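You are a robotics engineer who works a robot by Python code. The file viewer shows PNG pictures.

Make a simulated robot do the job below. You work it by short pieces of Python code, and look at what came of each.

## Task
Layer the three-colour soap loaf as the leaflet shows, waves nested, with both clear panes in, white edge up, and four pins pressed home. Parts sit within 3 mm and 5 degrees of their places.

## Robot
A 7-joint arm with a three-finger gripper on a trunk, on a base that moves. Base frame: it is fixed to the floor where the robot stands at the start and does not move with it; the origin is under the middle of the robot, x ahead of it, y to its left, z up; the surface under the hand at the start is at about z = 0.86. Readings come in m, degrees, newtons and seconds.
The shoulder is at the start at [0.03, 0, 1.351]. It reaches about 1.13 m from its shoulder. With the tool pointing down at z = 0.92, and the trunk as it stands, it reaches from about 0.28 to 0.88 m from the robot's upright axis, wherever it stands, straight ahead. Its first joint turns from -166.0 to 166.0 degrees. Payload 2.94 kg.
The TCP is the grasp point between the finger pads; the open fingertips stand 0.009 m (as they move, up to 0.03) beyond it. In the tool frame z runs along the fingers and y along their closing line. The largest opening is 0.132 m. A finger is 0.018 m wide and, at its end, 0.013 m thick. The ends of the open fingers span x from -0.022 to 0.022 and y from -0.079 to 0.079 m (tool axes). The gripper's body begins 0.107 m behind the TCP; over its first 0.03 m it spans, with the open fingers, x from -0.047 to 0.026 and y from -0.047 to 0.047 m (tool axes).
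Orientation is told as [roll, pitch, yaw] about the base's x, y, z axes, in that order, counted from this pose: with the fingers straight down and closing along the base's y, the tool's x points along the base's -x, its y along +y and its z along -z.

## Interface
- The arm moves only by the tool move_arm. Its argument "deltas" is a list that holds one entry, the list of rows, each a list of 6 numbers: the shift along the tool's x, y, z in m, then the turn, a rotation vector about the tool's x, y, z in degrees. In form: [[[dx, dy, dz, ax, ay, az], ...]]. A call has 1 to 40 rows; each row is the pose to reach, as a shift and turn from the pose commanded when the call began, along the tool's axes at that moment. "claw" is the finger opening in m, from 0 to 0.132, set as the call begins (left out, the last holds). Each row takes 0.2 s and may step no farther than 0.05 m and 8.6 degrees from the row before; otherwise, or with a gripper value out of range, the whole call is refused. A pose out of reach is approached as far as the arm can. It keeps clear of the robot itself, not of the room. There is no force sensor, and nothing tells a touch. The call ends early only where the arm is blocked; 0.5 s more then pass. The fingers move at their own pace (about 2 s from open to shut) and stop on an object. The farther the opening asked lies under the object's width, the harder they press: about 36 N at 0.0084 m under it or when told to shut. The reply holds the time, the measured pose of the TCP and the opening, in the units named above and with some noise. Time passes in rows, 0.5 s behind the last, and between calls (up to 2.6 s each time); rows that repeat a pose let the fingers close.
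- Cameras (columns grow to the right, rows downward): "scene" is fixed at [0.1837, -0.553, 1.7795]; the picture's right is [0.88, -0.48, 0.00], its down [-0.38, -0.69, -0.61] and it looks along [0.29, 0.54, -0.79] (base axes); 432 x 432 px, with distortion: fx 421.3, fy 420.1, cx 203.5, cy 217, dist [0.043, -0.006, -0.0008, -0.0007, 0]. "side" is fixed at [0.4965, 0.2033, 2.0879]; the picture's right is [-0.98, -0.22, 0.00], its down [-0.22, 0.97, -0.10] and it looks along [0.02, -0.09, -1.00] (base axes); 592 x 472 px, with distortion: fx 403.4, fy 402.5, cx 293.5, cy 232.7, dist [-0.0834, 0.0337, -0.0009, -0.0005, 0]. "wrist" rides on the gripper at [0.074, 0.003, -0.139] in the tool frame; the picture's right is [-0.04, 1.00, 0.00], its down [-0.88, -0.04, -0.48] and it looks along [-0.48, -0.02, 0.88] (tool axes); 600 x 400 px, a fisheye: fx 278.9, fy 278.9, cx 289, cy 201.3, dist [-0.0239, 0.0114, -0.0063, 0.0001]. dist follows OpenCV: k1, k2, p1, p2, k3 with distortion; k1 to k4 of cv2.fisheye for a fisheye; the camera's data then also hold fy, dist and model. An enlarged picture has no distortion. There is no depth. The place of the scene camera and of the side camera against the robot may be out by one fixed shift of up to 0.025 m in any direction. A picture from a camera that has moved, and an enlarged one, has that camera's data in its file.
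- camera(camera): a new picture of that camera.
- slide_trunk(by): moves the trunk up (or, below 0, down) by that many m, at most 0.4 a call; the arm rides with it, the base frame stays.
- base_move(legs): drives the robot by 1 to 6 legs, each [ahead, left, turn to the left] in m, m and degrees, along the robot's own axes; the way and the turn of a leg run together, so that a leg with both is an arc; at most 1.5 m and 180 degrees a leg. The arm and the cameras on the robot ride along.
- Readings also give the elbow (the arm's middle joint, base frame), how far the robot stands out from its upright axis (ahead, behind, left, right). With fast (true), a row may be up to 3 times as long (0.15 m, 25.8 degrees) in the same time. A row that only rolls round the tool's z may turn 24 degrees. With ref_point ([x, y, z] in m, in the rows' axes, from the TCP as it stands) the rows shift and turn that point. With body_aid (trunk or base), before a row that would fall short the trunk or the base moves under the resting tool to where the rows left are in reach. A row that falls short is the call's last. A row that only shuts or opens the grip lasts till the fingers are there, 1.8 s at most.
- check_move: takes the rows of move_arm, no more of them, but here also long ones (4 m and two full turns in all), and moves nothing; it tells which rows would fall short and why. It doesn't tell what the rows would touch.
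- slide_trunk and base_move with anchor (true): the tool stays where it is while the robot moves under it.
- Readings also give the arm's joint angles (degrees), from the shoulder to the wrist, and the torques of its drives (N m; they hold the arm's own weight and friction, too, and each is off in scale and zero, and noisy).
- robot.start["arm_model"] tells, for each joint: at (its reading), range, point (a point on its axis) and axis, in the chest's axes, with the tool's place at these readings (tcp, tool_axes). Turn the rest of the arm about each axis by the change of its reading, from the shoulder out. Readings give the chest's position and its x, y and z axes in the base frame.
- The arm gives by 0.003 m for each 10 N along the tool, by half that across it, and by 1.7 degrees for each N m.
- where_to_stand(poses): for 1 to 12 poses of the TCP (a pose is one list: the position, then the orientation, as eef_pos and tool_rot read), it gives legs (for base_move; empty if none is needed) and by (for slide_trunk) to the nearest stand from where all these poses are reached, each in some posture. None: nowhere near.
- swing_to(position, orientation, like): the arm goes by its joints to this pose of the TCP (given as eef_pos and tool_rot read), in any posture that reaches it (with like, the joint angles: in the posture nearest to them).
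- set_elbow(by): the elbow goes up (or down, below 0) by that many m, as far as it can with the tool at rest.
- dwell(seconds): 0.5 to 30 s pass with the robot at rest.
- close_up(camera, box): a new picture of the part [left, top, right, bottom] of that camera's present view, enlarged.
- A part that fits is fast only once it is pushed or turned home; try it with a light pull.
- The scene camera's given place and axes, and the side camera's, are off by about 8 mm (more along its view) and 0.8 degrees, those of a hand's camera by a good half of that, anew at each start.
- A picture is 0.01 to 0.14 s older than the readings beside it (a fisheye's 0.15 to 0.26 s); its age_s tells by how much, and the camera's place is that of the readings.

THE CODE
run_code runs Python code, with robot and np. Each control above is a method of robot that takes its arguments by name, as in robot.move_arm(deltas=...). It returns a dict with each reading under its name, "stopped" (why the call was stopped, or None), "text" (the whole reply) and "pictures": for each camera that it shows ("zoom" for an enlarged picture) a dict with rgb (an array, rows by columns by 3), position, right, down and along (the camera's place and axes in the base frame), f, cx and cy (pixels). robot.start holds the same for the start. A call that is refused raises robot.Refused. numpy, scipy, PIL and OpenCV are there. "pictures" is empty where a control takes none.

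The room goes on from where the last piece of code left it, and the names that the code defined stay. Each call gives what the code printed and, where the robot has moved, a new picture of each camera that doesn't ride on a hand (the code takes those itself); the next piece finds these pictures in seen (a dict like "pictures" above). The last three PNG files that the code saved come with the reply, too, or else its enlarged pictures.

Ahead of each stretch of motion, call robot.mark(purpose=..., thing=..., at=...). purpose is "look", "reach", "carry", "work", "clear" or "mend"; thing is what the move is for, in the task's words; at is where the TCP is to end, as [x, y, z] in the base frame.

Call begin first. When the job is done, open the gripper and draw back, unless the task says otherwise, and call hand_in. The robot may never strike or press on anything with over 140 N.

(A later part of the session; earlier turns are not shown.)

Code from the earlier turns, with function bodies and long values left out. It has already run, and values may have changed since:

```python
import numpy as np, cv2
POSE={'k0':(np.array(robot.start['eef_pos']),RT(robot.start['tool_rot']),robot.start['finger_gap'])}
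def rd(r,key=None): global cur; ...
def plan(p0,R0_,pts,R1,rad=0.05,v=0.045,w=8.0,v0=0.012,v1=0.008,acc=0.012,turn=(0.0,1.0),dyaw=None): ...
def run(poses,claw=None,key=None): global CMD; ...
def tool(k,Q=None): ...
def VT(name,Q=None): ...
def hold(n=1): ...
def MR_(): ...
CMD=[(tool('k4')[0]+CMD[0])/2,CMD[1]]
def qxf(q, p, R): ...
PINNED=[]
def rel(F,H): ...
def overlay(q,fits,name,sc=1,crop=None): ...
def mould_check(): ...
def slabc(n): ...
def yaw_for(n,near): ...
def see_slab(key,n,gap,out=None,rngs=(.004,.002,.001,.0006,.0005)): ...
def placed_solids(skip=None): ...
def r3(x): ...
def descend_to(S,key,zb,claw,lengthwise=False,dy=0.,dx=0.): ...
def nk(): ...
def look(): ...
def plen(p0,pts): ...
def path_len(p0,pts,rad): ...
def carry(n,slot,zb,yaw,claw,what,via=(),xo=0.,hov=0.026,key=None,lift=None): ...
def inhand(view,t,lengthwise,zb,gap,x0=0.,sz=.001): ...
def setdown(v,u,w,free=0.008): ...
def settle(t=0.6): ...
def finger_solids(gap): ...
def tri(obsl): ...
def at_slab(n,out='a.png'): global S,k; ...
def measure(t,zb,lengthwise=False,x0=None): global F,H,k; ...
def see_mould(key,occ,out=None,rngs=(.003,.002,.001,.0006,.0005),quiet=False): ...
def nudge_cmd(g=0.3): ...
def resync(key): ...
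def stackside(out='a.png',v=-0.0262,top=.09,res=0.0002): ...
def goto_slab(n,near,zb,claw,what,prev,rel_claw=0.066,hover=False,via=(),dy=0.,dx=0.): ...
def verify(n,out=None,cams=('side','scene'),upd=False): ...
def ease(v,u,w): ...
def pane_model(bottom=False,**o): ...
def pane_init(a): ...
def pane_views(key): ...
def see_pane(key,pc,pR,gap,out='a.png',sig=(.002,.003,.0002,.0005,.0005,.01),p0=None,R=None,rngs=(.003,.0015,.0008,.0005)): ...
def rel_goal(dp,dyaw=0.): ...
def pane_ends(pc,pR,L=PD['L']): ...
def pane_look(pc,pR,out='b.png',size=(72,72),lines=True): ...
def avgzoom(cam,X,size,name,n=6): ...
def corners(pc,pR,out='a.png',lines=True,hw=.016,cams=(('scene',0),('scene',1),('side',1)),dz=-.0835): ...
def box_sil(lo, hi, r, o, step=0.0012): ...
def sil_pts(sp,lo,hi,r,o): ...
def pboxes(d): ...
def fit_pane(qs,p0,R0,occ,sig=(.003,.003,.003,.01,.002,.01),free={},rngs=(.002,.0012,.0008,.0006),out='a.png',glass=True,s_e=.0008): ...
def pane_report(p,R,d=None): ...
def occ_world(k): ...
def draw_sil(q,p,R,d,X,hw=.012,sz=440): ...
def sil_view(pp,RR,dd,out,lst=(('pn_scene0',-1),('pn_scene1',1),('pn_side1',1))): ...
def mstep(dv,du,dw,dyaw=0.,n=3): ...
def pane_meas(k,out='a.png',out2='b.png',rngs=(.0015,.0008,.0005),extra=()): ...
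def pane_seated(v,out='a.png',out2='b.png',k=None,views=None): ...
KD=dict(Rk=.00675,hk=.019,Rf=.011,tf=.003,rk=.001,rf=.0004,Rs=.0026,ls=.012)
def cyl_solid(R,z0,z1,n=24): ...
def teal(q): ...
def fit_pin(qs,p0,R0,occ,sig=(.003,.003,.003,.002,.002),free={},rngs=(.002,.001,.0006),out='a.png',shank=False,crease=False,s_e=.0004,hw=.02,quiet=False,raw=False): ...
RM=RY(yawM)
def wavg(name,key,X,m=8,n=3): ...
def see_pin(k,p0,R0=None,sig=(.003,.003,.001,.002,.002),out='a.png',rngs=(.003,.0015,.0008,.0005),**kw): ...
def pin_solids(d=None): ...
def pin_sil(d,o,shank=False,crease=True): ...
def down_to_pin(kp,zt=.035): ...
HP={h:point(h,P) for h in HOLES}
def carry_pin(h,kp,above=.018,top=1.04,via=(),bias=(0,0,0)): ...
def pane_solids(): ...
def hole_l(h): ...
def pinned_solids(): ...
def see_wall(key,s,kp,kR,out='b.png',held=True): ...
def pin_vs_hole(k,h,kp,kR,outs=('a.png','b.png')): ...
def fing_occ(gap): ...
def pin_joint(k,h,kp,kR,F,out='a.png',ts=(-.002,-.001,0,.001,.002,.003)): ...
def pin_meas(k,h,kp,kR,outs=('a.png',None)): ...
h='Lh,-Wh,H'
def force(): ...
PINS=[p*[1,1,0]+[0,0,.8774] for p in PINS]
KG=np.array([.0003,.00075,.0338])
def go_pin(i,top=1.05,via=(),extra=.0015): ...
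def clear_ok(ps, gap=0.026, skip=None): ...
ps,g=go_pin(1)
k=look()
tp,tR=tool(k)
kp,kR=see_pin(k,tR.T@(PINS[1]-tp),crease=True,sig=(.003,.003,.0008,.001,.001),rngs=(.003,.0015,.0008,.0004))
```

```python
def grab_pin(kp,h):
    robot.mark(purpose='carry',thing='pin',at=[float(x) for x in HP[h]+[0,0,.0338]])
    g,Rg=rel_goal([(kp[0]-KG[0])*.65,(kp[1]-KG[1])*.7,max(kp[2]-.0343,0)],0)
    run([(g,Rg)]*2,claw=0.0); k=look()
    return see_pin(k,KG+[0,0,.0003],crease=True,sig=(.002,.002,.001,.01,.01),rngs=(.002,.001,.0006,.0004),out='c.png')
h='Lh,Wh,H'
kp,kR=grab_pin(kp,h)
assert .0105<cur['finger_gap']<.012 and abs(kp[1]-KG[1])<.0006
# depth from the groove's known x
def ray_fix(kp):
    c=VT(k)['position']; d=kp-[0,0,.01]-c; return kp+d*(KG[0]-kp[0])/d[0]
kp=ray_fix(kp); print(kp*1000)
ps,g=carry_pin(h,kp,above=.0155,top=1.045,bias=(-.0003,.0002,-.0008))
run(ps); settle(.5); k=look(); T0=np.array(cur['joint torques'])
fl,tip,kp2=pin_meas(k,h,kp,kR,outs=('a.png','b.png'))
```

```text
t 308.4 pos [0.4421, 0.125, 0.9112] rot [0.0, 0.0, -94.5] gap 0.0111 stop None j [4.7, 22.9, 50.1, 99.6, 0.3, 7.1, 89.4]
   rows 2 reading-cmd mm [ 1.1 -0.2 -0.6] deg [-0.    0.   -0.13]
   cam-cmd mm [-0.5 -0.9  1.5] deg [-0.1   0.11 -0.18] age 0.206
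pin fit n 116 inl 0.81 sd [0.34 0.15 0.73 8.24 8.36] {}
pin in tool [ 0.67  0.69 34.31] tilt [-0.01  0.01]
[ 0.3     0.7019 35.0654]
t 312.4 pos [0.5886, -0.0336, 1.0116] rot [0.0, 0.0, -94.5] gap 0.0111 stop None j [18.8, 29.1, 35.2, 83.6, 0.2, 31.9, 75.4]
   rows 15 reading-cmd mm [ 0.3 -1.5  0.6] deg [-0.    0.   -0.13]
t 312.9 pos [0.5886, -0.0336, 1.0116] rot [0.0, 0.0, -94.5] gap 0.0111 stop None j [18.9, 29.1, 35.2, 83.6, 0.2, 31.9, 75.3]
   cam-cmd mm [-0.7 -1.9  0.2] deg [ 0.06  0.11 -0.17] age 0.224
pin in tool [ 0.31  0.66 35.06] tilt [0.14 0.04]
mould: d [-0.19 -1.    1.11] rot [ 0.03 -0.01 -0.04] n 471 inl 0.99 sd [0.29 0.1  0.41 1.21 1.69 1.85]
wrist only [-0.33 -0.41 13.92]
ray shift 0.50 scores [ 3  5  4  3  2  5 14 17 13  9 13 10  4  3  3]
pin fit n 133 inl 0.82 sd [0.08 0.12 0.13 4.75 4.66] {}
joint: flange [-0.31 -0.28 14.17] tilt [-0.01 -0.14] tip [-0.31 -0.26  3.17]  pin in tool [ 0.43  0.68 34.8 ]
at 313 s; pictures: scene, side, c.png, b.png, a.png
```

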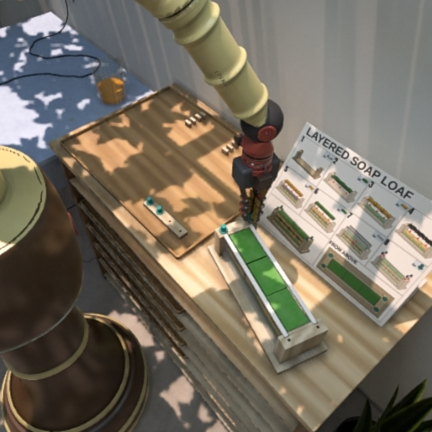

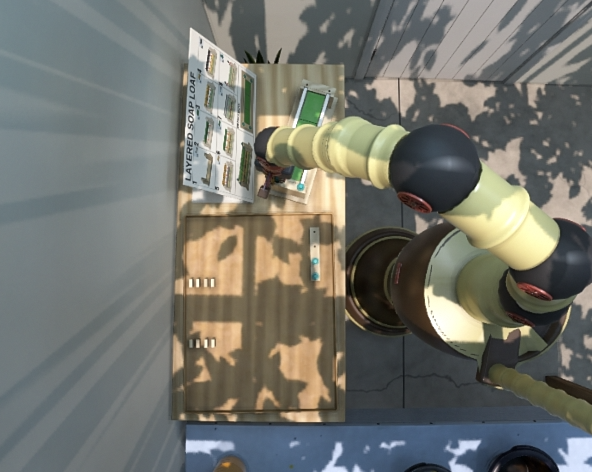

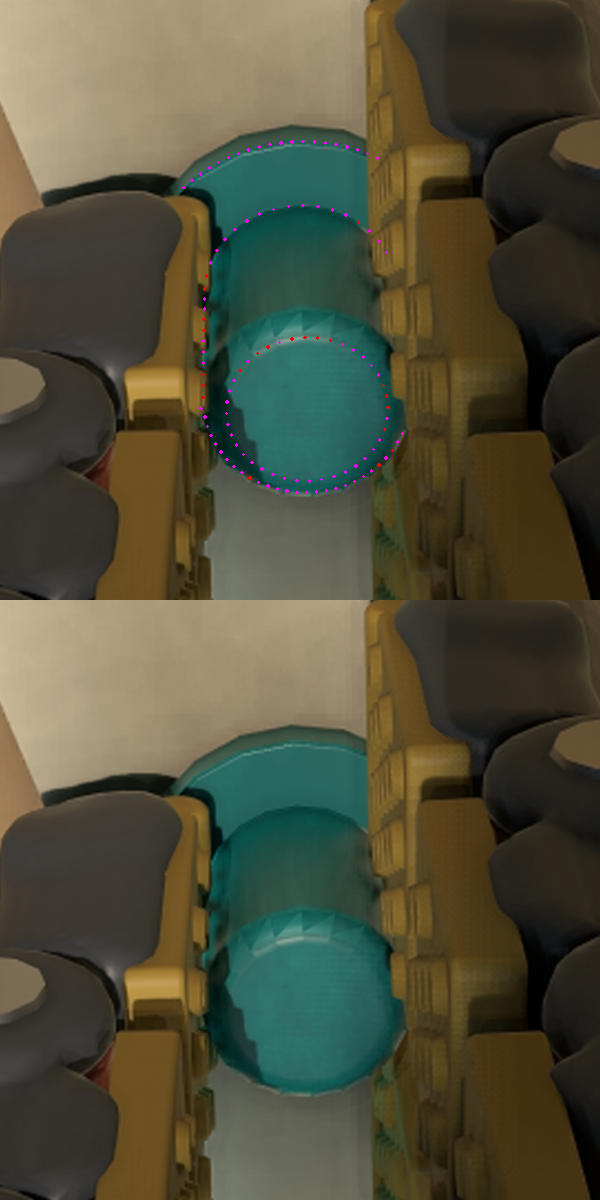

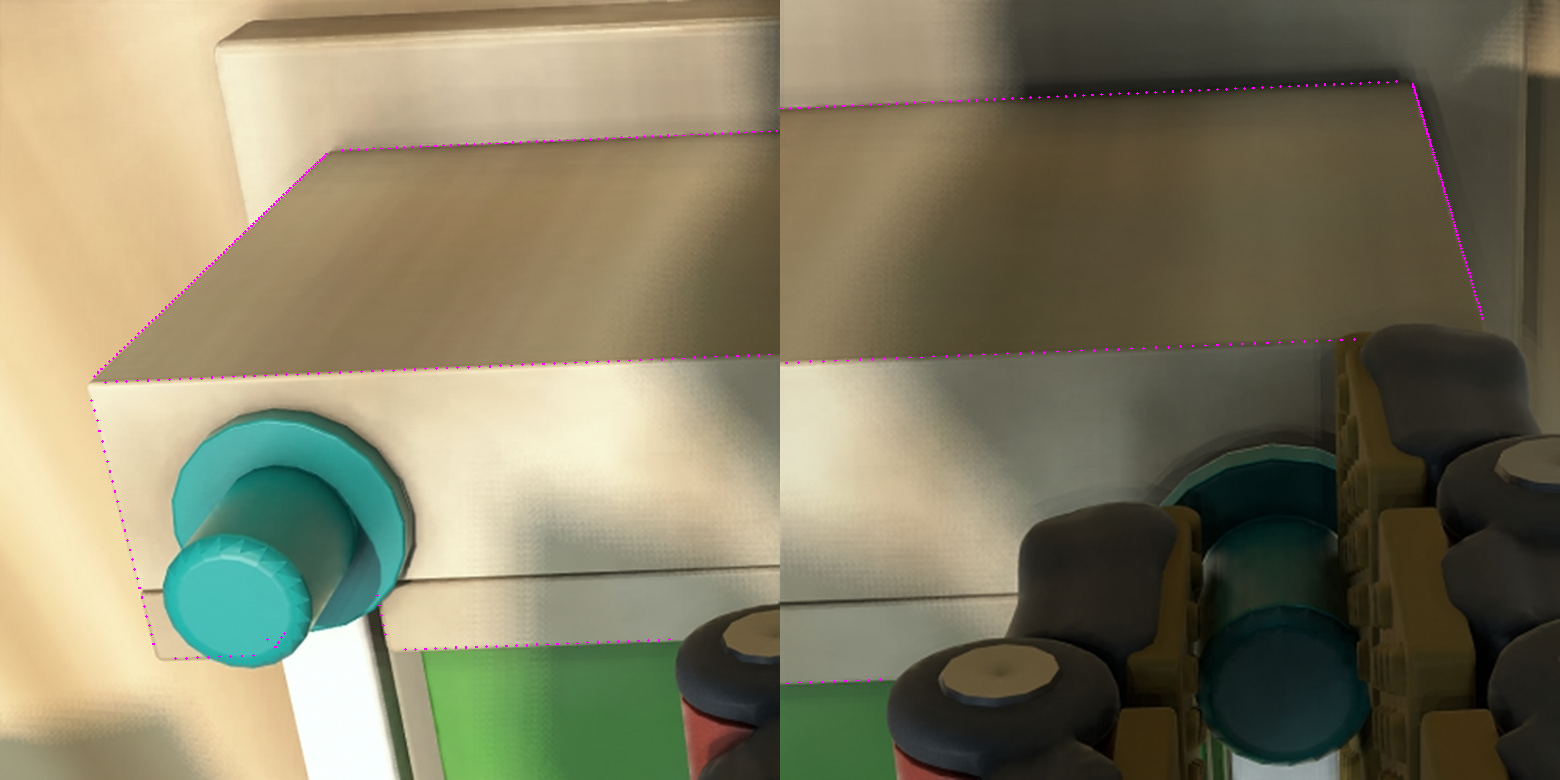

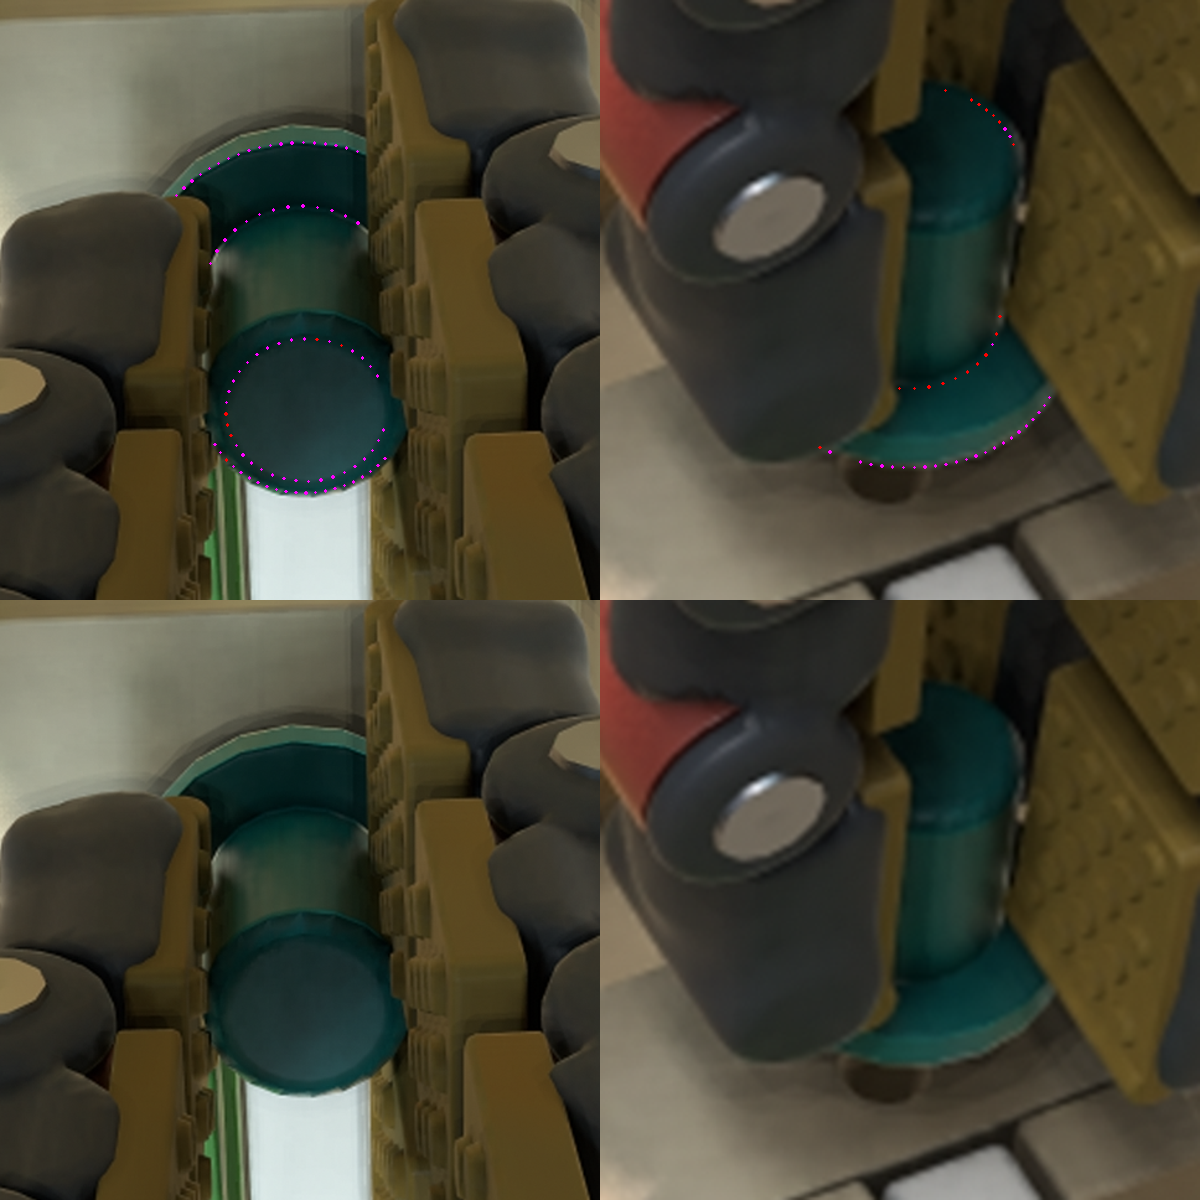

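```python
kp=kp2; w0=fl[2]; z0=CMD[0][2]
def feed(dv,du,ds):
    return [(CMD[0]+MR_()@np.array([dv,du,-d])/1000,CMD[1].copy()) for d in ds]
run(feed(.3,.15,(1.0,2.4,4,5.7,7.4,9.0))); settle(.5); k=look(); force()
fl,tip,kp2=pin_meas(k,h,kp,kR)
```

```text
t 314.6 pos [0.5883, -0.0324, 1.0029] rot [0.1, 0.0, -94.5] gap 0.0111 stop None j [18.8, 29.7, 35.4, 83.2, 0.2, 31.2, 75.4]
   rows 6 reading-cmd mm [-0.3 -0.4  0.9] deg [-0.01 -0.1  -0.13]
t 315.1 pos [0.5883, -0.0324, 1.0028] rot [0.2, 0.0, -94.5] gap 0.0111 stop None j [18.8, 29.7, 35.5, 83.3, 0.2, 31.1, 75.3]
   cam-cmd mm [ 0.3 -0.5  1.3] deg [ 0.04 -0.05 -0.19] age 0.2
   dtorque [-0.02  2.06  2.92  2.25  0.01  0.54  0.05] force on hand (v,u,w) N [ 1.9 -0.5  3.2]
pin in tool [ 0.41  0.65 34.8 ] tilt [0.08 0.09]
mould: d [0.09 0.46 0.44] rot [ 0.04 -0.02 -0.07] n 458 inl 0.96 sd [0.3  0.11 0.41 1.26 1.74 1.94]
wrist only [-0.24 -0.36  6.43]
ray shift 0.50 scores [ 6  7 11 10  6  8 17 20 11 11 14  9  5  4  2]
pin fit n 135 inl 0.84 sd [0.08 0.12 0.13 4.76 4.64] {}
joint: flange [-0.24 -0.28  6.63] tilt [-0.24 -0.07] tip [-0.2  -0.27 -4.37]  pin in tool [ 0.49  0.64 34.6 ]
at 315 s; pictures: scene, side, a.png
```

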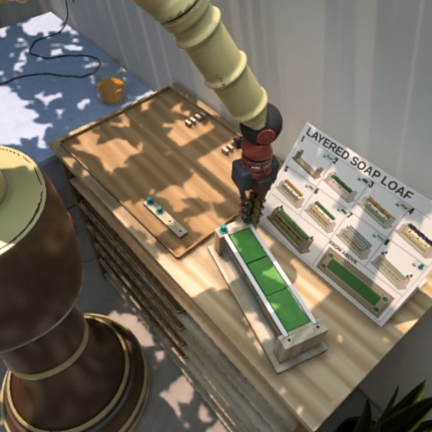

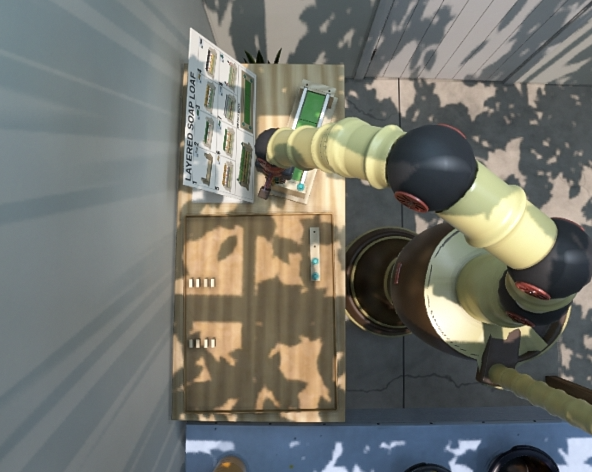

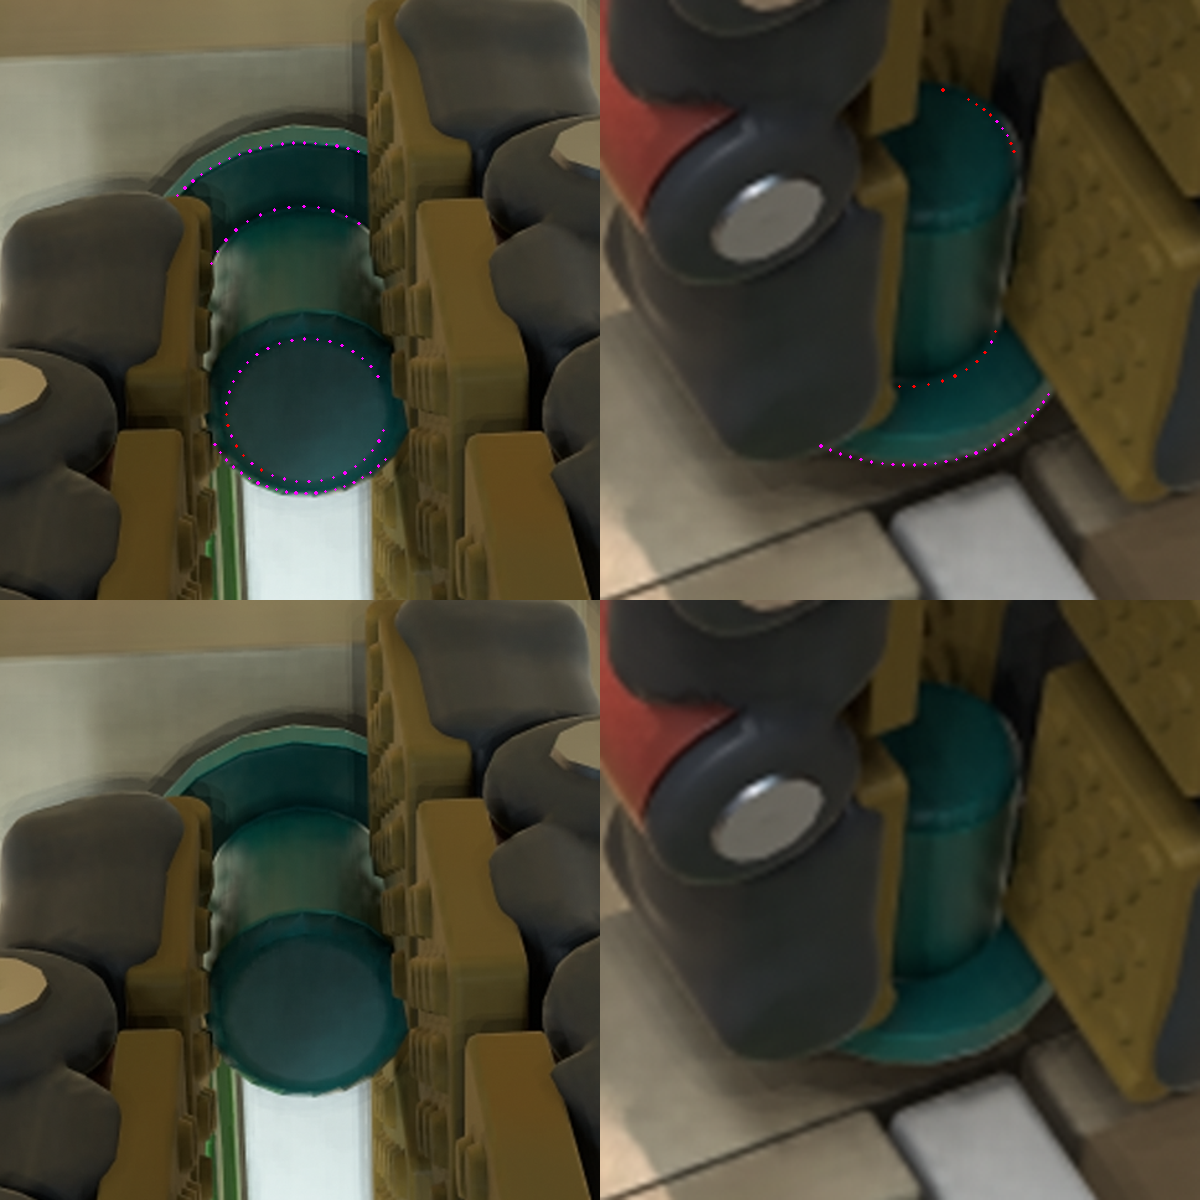

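```python
def press(h,wcmd,dv=0.,du=0.):
    # wcmd: commanded flange height over the wall now (mm); ends 8 mm under it
    robot.mark(purpose='work',thing='pin',at=[float(x) for x in HP[h]+[0,0,.0343]])
    D=wcmd+8.; run(feed(dv,du,np.linspace(0,D,9)[1:])); k=look(); force(); return k
k=press(h,w0*1000-(z0-CMD[0][2])*1000,.2,.1)
fl,tip,kp2=pin_meas(k,h,kp,kR)
```

```text
t 316.8 pos [0.5879, -0.0315, 0.9963] rot [0.1, -0.1, -94.5] gap 0.0111 stop None j [18.8, 30.7, 35.5, 82.6, 0.0, 30.8, 75.6]
   rows 8 reading-cmd mm [-1.   0.4  7.4] deg [-0.11 -0.09 -0.13]
   cam-cmd mm [ 0.7 -1.7  7.9] deg [-0.06 -0.01 -0.16] age 0.201
   dtorque [-0.98 12.61  8.81  3.51  0.01 -0.32  0.07] force on hand (v,u,w) N [-2.3 -0.8 21.1]
pin in tool [ 0.42  0.65 34.8 ] tilt [0.08 0.13]
mould: d [0.11 0.32 0.73] rot [ 0.02 -0.   -0.03] n 451 inl 0.96 sd [0.3  0.11 0.41 1.22 1.76 1.89]
wrist only [-0.13 -0.35 -0.33]
ray shift 0.75 scores [ 1  2  2  2  3  4  8 19 12  8 11  6  5  4  3]
pin fit n 134 inl 0.93 sd [0.08 0.12 0.12 4.75 4.63] {}
joint: flange [-0.18 -0.1   0.23] tilt [-0.23  0.04] tip [ -0.14  -0.11 -10.77]  pin in tool [ 0.66  0.61 34.23]
at 317 s; pictures: scene, side, a.png
```

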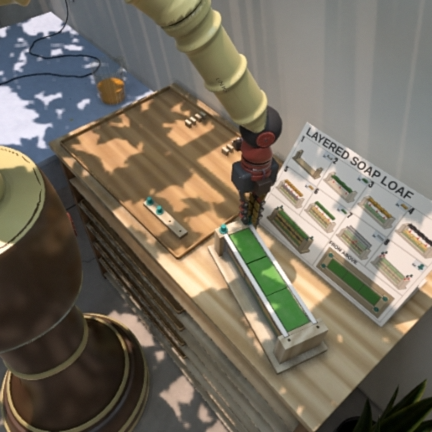

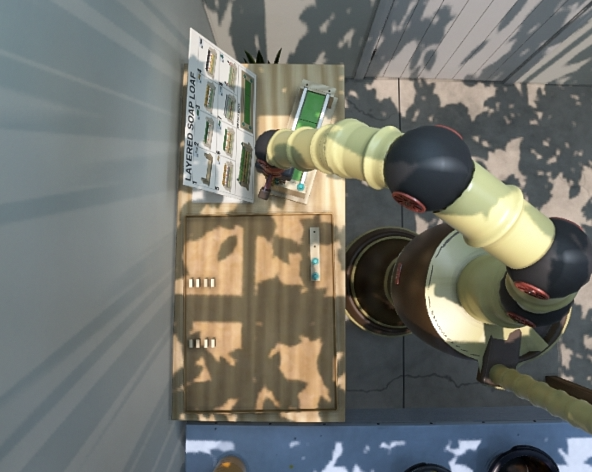

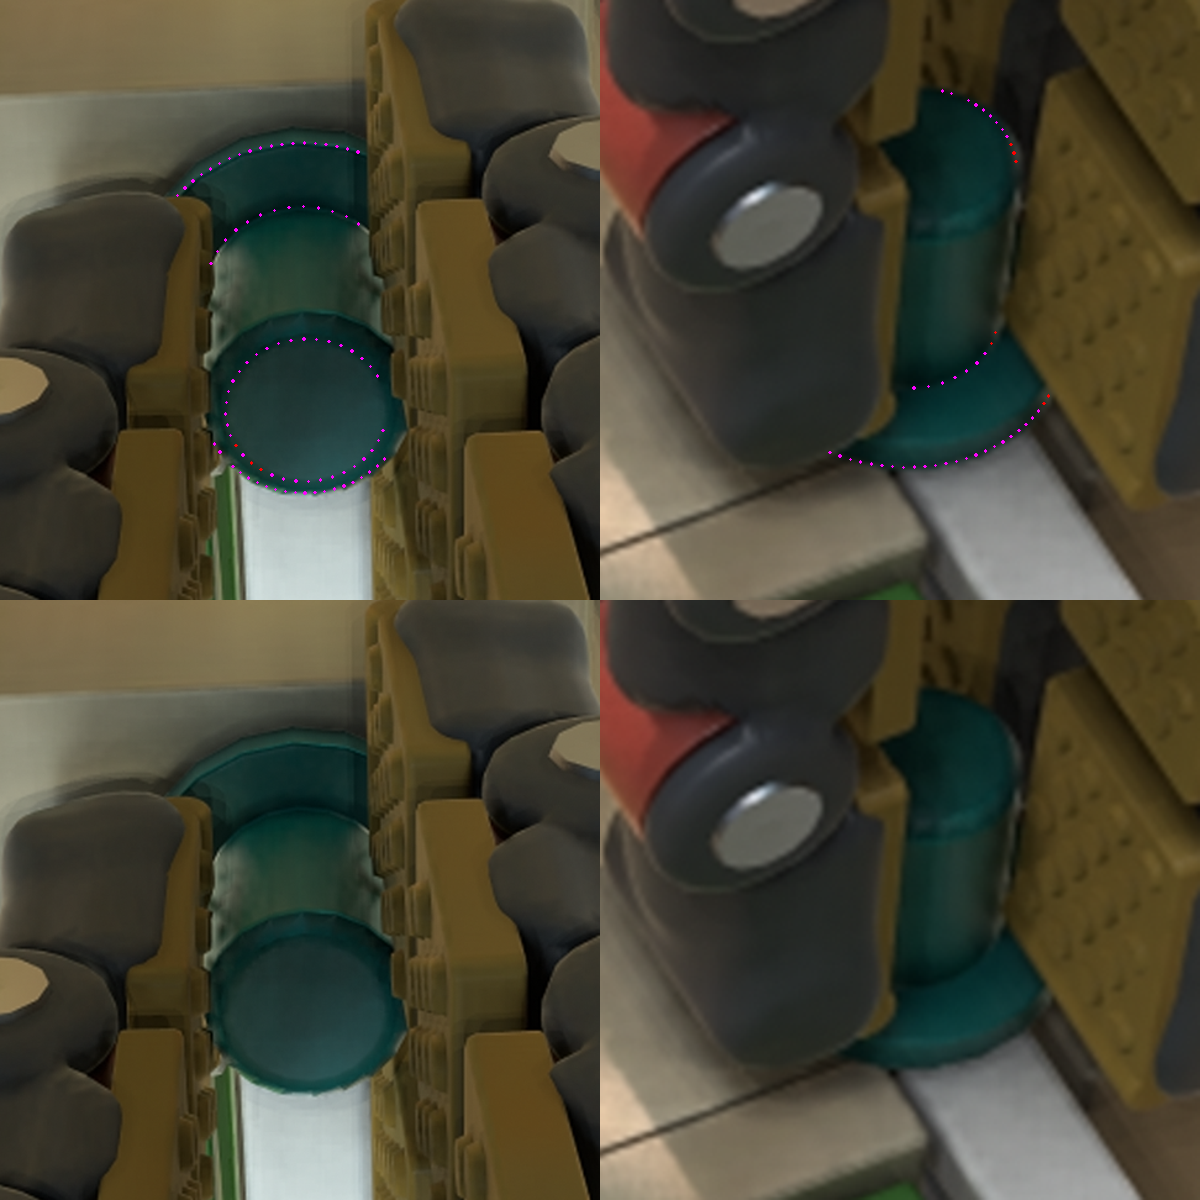

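```python
def pull(D,dv=.4,du=0.):
    run([(CMD[0]+MR_()@np.array([dv*s,du*s,D*s])/1000,CMD[1].copy()) for s in(.3,.6,.85,1.)]); k=look(); force(); return k
kp=kp2; k=pull(9.3)
fl,tip,kp2=pin_meas(k,h,kp,kR)
```

```text
t 317.7 pos [0.588, -0.0314, 0.9964] rot [0.0, -0.1, -94.6] gap 0.0111 stop None j [18.7, 30.3, 35.6, 83.0, -0.2, 30.8, 75.9]
   rows 4 reading-cmd mm [-1.2  0.5 -1.8] deg [-0.1   0.01 -0.23]
   cam-cmd mm [ 1.  -0.9 -0.9] deg [-0.17  0.15 -0.16] age 0.198
   dtorque [-1.36 -1.87  0.24  0.86  0.35  0.59  0.01] force on hand (v,u,w) N [ 1.7 -2.8 -3.2]
pin in tool [ 0.64  0.65 34.26] tilt [-0.06  0.13]
mould: d [0.34 0.74 1.  ] rot [-0.01 -0.04 -0.09] n 451 inl 0.93 sd [0.31 0.11 0.41 1.22 1.77 1.99]
wrist only [-0.25 -0.12  0.25]
ray shift 0.25 scores [ 2  2  2  3  6  8 19 14 10 10  6  5  4  3  3]
pin fit n 132 inl 0.92 sd [0.08 0.12 0.12 4.75 4.62] {}
joint: flange [-0.26 -0.1   0.31] tilt [-0.07  0.21] tip [ -0.25  -0.15 -10.69]  pin in tool [ 0.66  0.64 34.19]
at 318 s; pictures: scene, side, a.png
```

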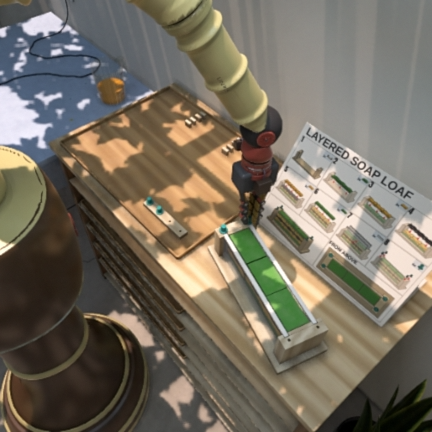

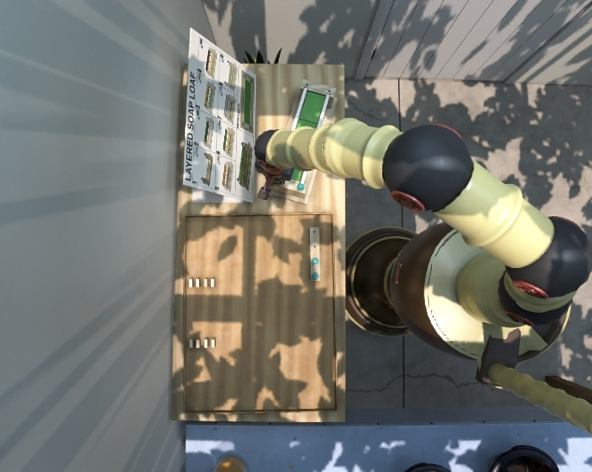

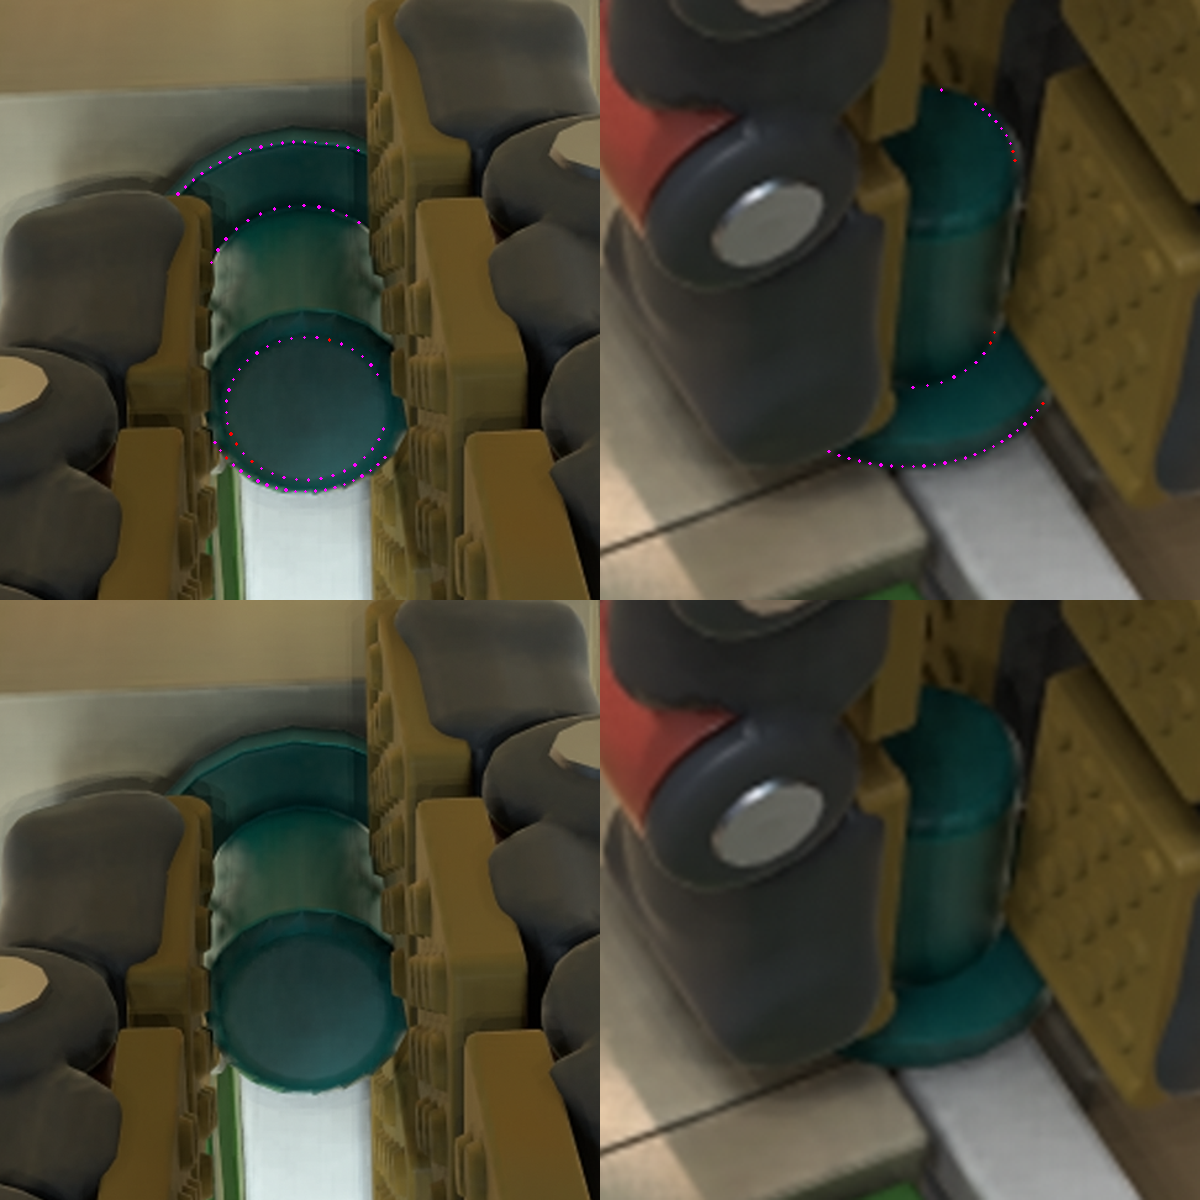

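```python
run([(CMD[0]+MR_()@np.array([.15,-.4,.9])/1000,CMD[1].copy())]); k=look(); force()
fl,tip,kp2=pin_meas(k,h,kp,kR)
```

```text
t 318.0 pos [0.5879, -0.0314, 0.9964] rot [0.0, -0.1, -94.6] gap 0.0111 stop None j [18.7, 30.2, 35.7, 83.1, -0.2, 30.7, 75.8]
   rows 1 reading-cmd mm [-1.5  0.9 -2.7] deg [-0.1   0.01 -0.23]
   cam-cmd mm [ 0.8 -0.4 -1.8] deg [-0.16  0.11 -0.16] age 0.197
   dtorque [-1.08 -3.08 -1.8  -0.03  0.28  0.85  0.01] force on hand (v,u,w) N [ 2.3 -2.5 -7.3]
pin in tool [ 0.63  0.63 34.26] tilt [-0.01  0.11]
mould: d [0.18 0.78 0.97] rot [ 0.01 -0.02 -0.09] n 452 inl 0.95 sd [0.3  0.11 0.4  1.23 1.75 1.96]
wrist only [-0.21 -0.13  0.22]
ray shift 0.25 scores [ 2  2  2  3  6  7 19 16  9 11  7  4  4  4  3]
pin fit n 132 inl 0.93 sd [0.08 0.12 0.12 4.75 4.64] {}
joint: flange [-0.23 -0.09  0.34] tilt [-0.09  0.16] tip [ -0.22  -0.12 -10.66]  pin in tool [ 0.67  0.61 34.15]
at 318 s; pictures: scene, side, a.png
```

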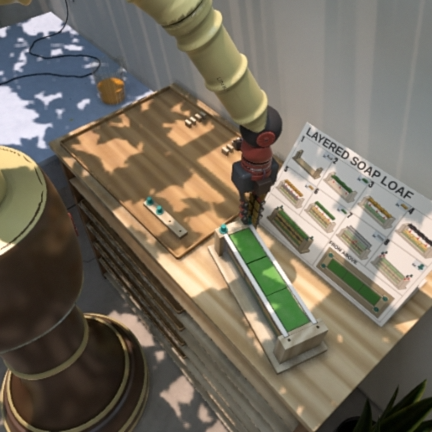

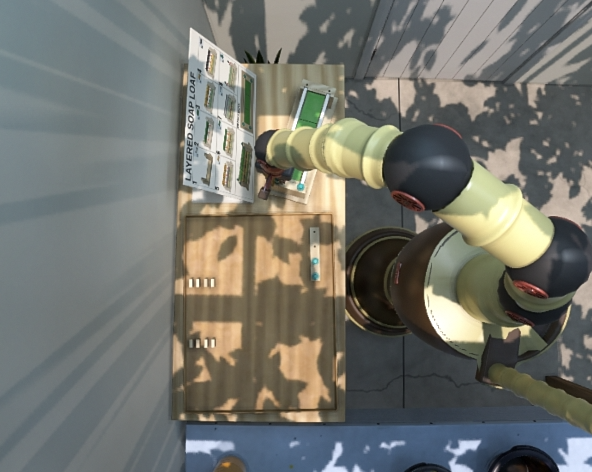

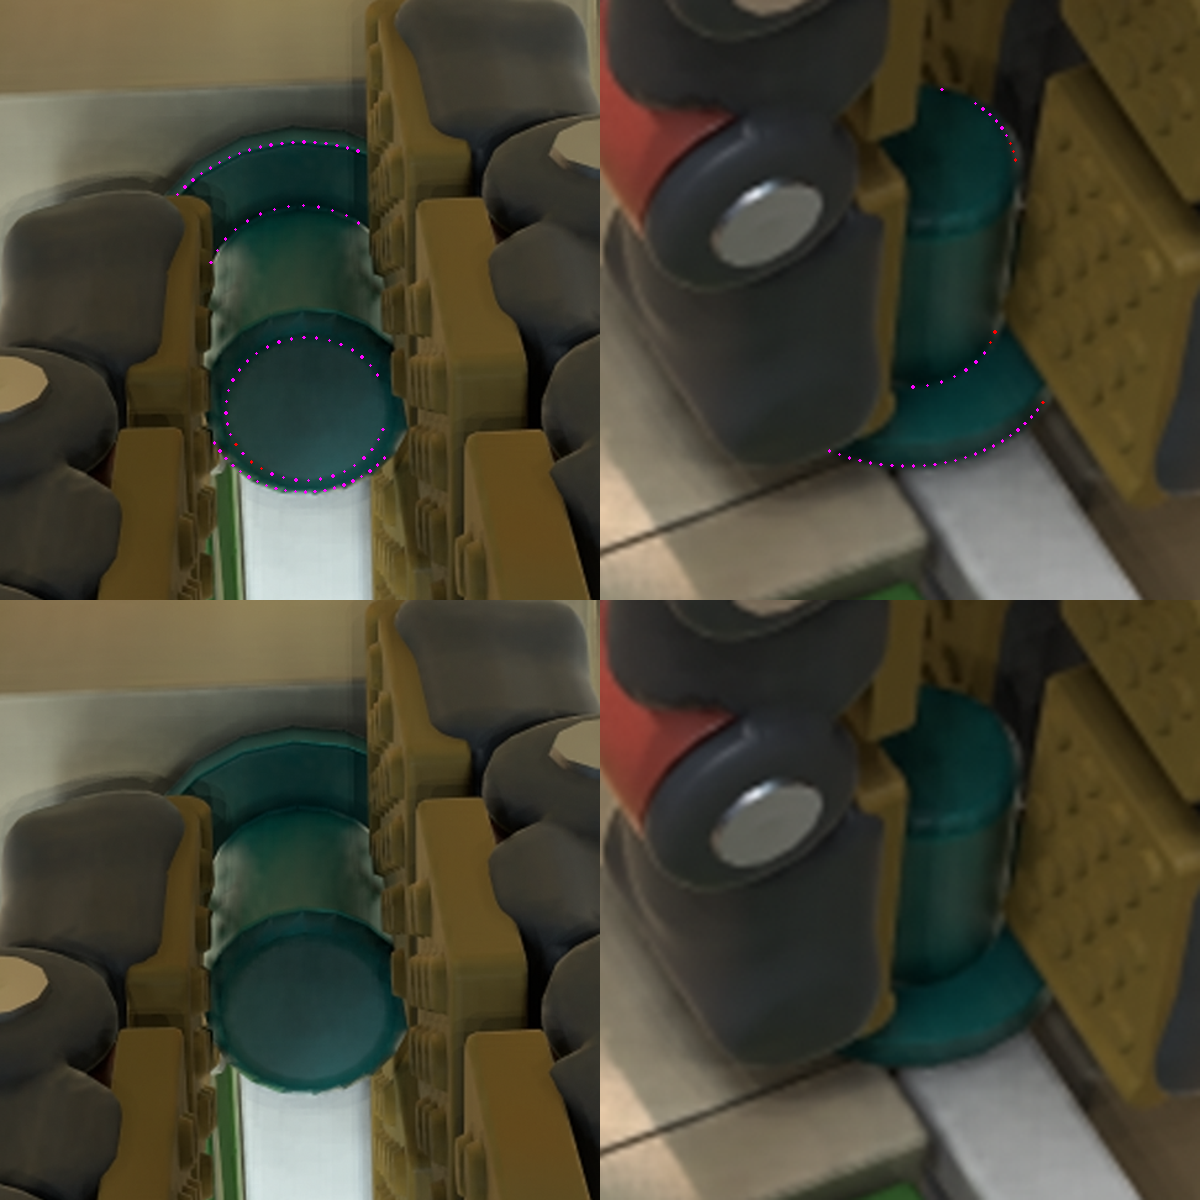

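```python
PINNED.append(h)
def go_pin(i,top=1.05,via=(),extra=.001,bias=(-.0002,.0005,-.0002)):
    g=PINS[i]-RM@(KG+[0,0,extra])+np.array(bias); p0=CMD[0].copy()
    pts=[np.array([p0[0],p0[1],top])]+list(via)+[np.array([g[0],g[1],top-.02]),g]
    ps=plan(*CMD,pts,RM,rad=.04,v=.042,v0=.005,v1=.002,acc=.007,turn=(.15,.8)); return ps,g
def next_pin(i,**kw):
    ps,g=go_pin(i,**kw); c=clear_ok(ps); print(len(ps),'clear',c); assert c>.004
    robot.mark(purpose='clear',thing='pin',at=[float(x) for x in CMD[0]+[0,0,.04]])
    run(hold(1),claw=.026)
    robot.mark(purpose='reach',thing='pin',at=[float(x) for x in g])
    run(ps); settle(.5); k=look(); tp,tR=tool(k); print(np.round(tR.T@(PINS[i]-tp)*1000,2))
    return (k,)+see_pin(k,tR.T@(PINS[i]-tp),crease=True,sig=(.003,.003,.0008,.001,.001),rngs=(.003,.0015,.0008,.0004))
k,kp,kR=next_pin(2)
```

```text
15 clear 0.006348650277942105
t 319.2 pos [0.5899, -0.0325, 0.9993] rot [-0.1, -0.1, -94.6] gap 0.0258 stop None j [18.7, 30.3, 35.4, 82.9, -0.1, 31.3, 75.7]
   rows 1 reading-cmd mm [ 0.5 -0.2  0.2] deg [-0.09  0.11 -0.23]
t 323.2 pos [0.4314, 0.1683, 0.9115] rot [0.0, -0.1, -94.5] gap 0.0258 stop None j [-1.5, 21.7, 51.3, 100.5, -0.7, 6.4, 96.6]
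   rows 15 reading-cmd mm [ 0.7 -0.8 -0.5] deg [-0.1   0.01 -0.13]
t 323.7 pos [0.4313, 0.1685, 0.9115] rot [0.0, -0.2, -94.6] gap 0.0258 stop None j [-1.5, 21.7, 51.3, 100.5, -0.8, 6.4, 96.7]
   cam-cmd mm [ 2.3 -1.9  0.8] deg [-0.07  0.17 -0.25] age 0.221
[ 0.95 -0.4  34.69]
pin fit n 179 inl 0.96 sd [0.24 0.05 0.5  0.99 1.  ] {}
pin in tool [ 0.83 -0.32 34.8 ] tilt [0. 0.]
at 324 s; pictures: scene, side, a.png
```

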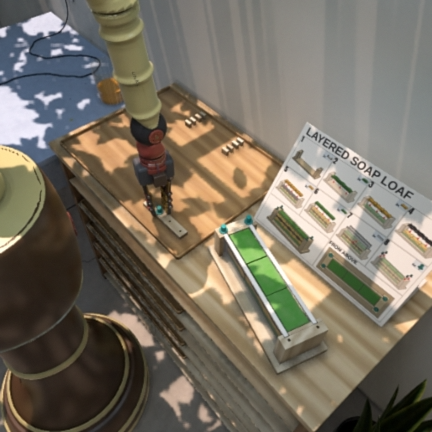

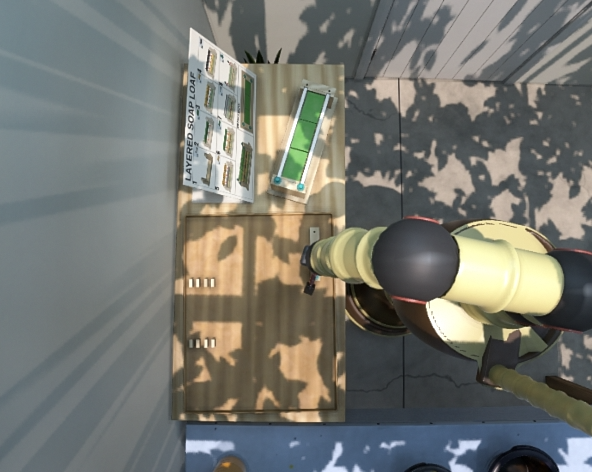

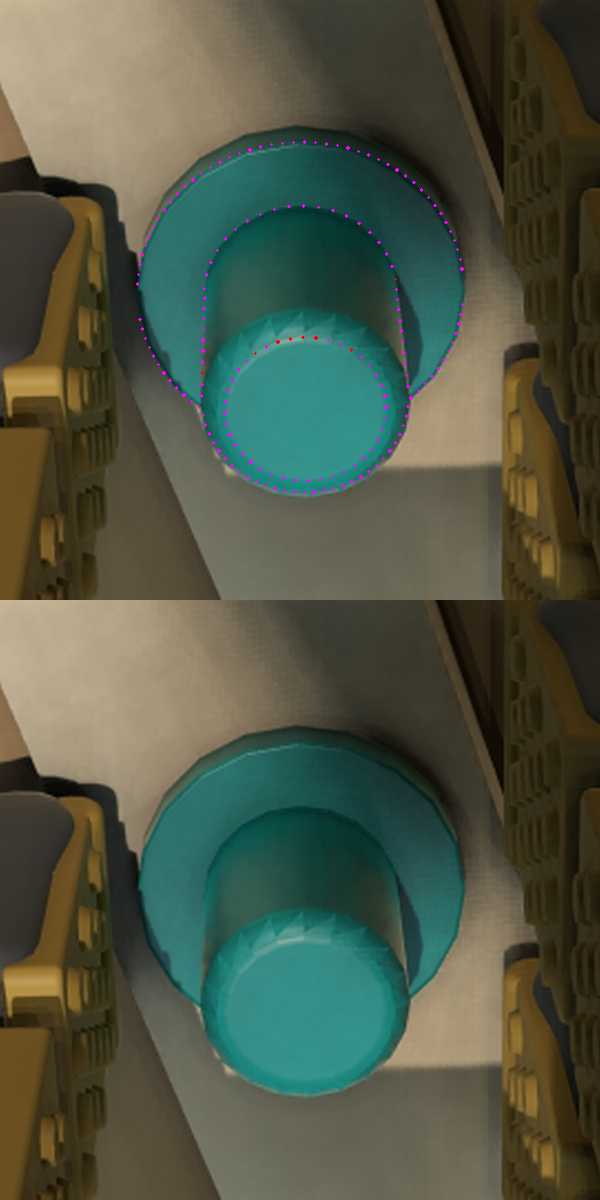

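```python
h='-Lh,-Wh,H'; KG=np.array([.0004,.0007,.0338])
kp,kR=grab_pin(kp,h); k=list(POSE)[-1]
assert .0105<cur['finger_gap']<.012 and abs(kp[1]-KG[1])<.0006
def ray_fix(kp):
    c=VT(k)['position']; d=kp-[0,0,.01]-c; return kp+d*(KG[0]-kp[0])/d[0]*.6
kp=ray_fix(kp); print(kp*1000)
ps,g=carry_pin(h,kp,above=.0145,top=1.04,bias=(.0002,.0006,-.0005))
run(ps); settle(.5); k=look(); T0=np.array(cur['joint torques'])
fl,tip,kp2=pin_meas(k,h,kp,kR,outs=('a.png','b.png'))
```

```text
t 325.1 pos [0.4306, 0.1687, 0.9126] rot [-0.1, -0.2, -94.6] gap 0.0111 stop None j [-1.7, 21.6, 51.3, 100.5, -1.3, 6.5, 97.4]
   rows 2 reading-cmd mm [ 0.5 -0.7  1.1] deg [-0.19  0.12 -0.23]
   cam-cmd mm [1.  0.4 2.3] deg [-0.07  0.38 -0.18] age 0.216
pin fit n 116 inl 0.80 sd [0.35 0.16 0.74 8.39 8.41] {}
pin in tool [ 0.27  0.74 34.48] tilt [-0.08  0.08]
[ 0.35    0.7387 34.3266]
t 330.6 pos [0.4967, -0.3302, 1.0087] rot [0.0, 0.0, -94.5] gap 0.0111 stop None j [46.4, 39.7, 29.6, 69.8, 0.2, 40.5, 47.7]
   rows 22 reading-cmd mm [-0.1 -0.2 -0.9] deg [-0.    0.   -0.13]
t 331.1 pos [0.4969, -0.3306, 1.0088] rot [0.0, 0.1, -94.5] gap 0.0111 stop None j [46.4, 39.8, 29.5, 69.8, 0.3, 40.6, 47.7]
   cam-cmd mm [-0.9 -2.4  0.8] deg [ 0.04 -0.12 -0.2 ] age 0.223
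pin in tool [ 0.31  0.73 34.31] tilt [0.01 0.11]
  hole -Lh,Wh,H [ 0.72 -0.21] score 0.81 r 3.09 
mould: d [0.52 0.09 0.7 ] rot [-0.02  0.01 -0.04] n 450 inl 0.69 sd [0.3  0.16 0.32 1.78 1.7  1.96]
wrist only [-0.42 -1.   13.2 ]
ray shift -0.25 scores [ 4  5 11 16 11 16 14  6  4  5  5  6  4  3  3]
pin fit n 121 inl 0.79 sd [0.09 0.12 0.21 4.76 4.67] {}
joint: flange [-0.47 -1.2  12.77] tilt [-0.2  -0.12] tip [-0.43 -1.18  1.77]  pin in tool [ 0.11  0.69 34.74]
at 331 s; pictures: scene, side, c.png, b.png, a.png
```

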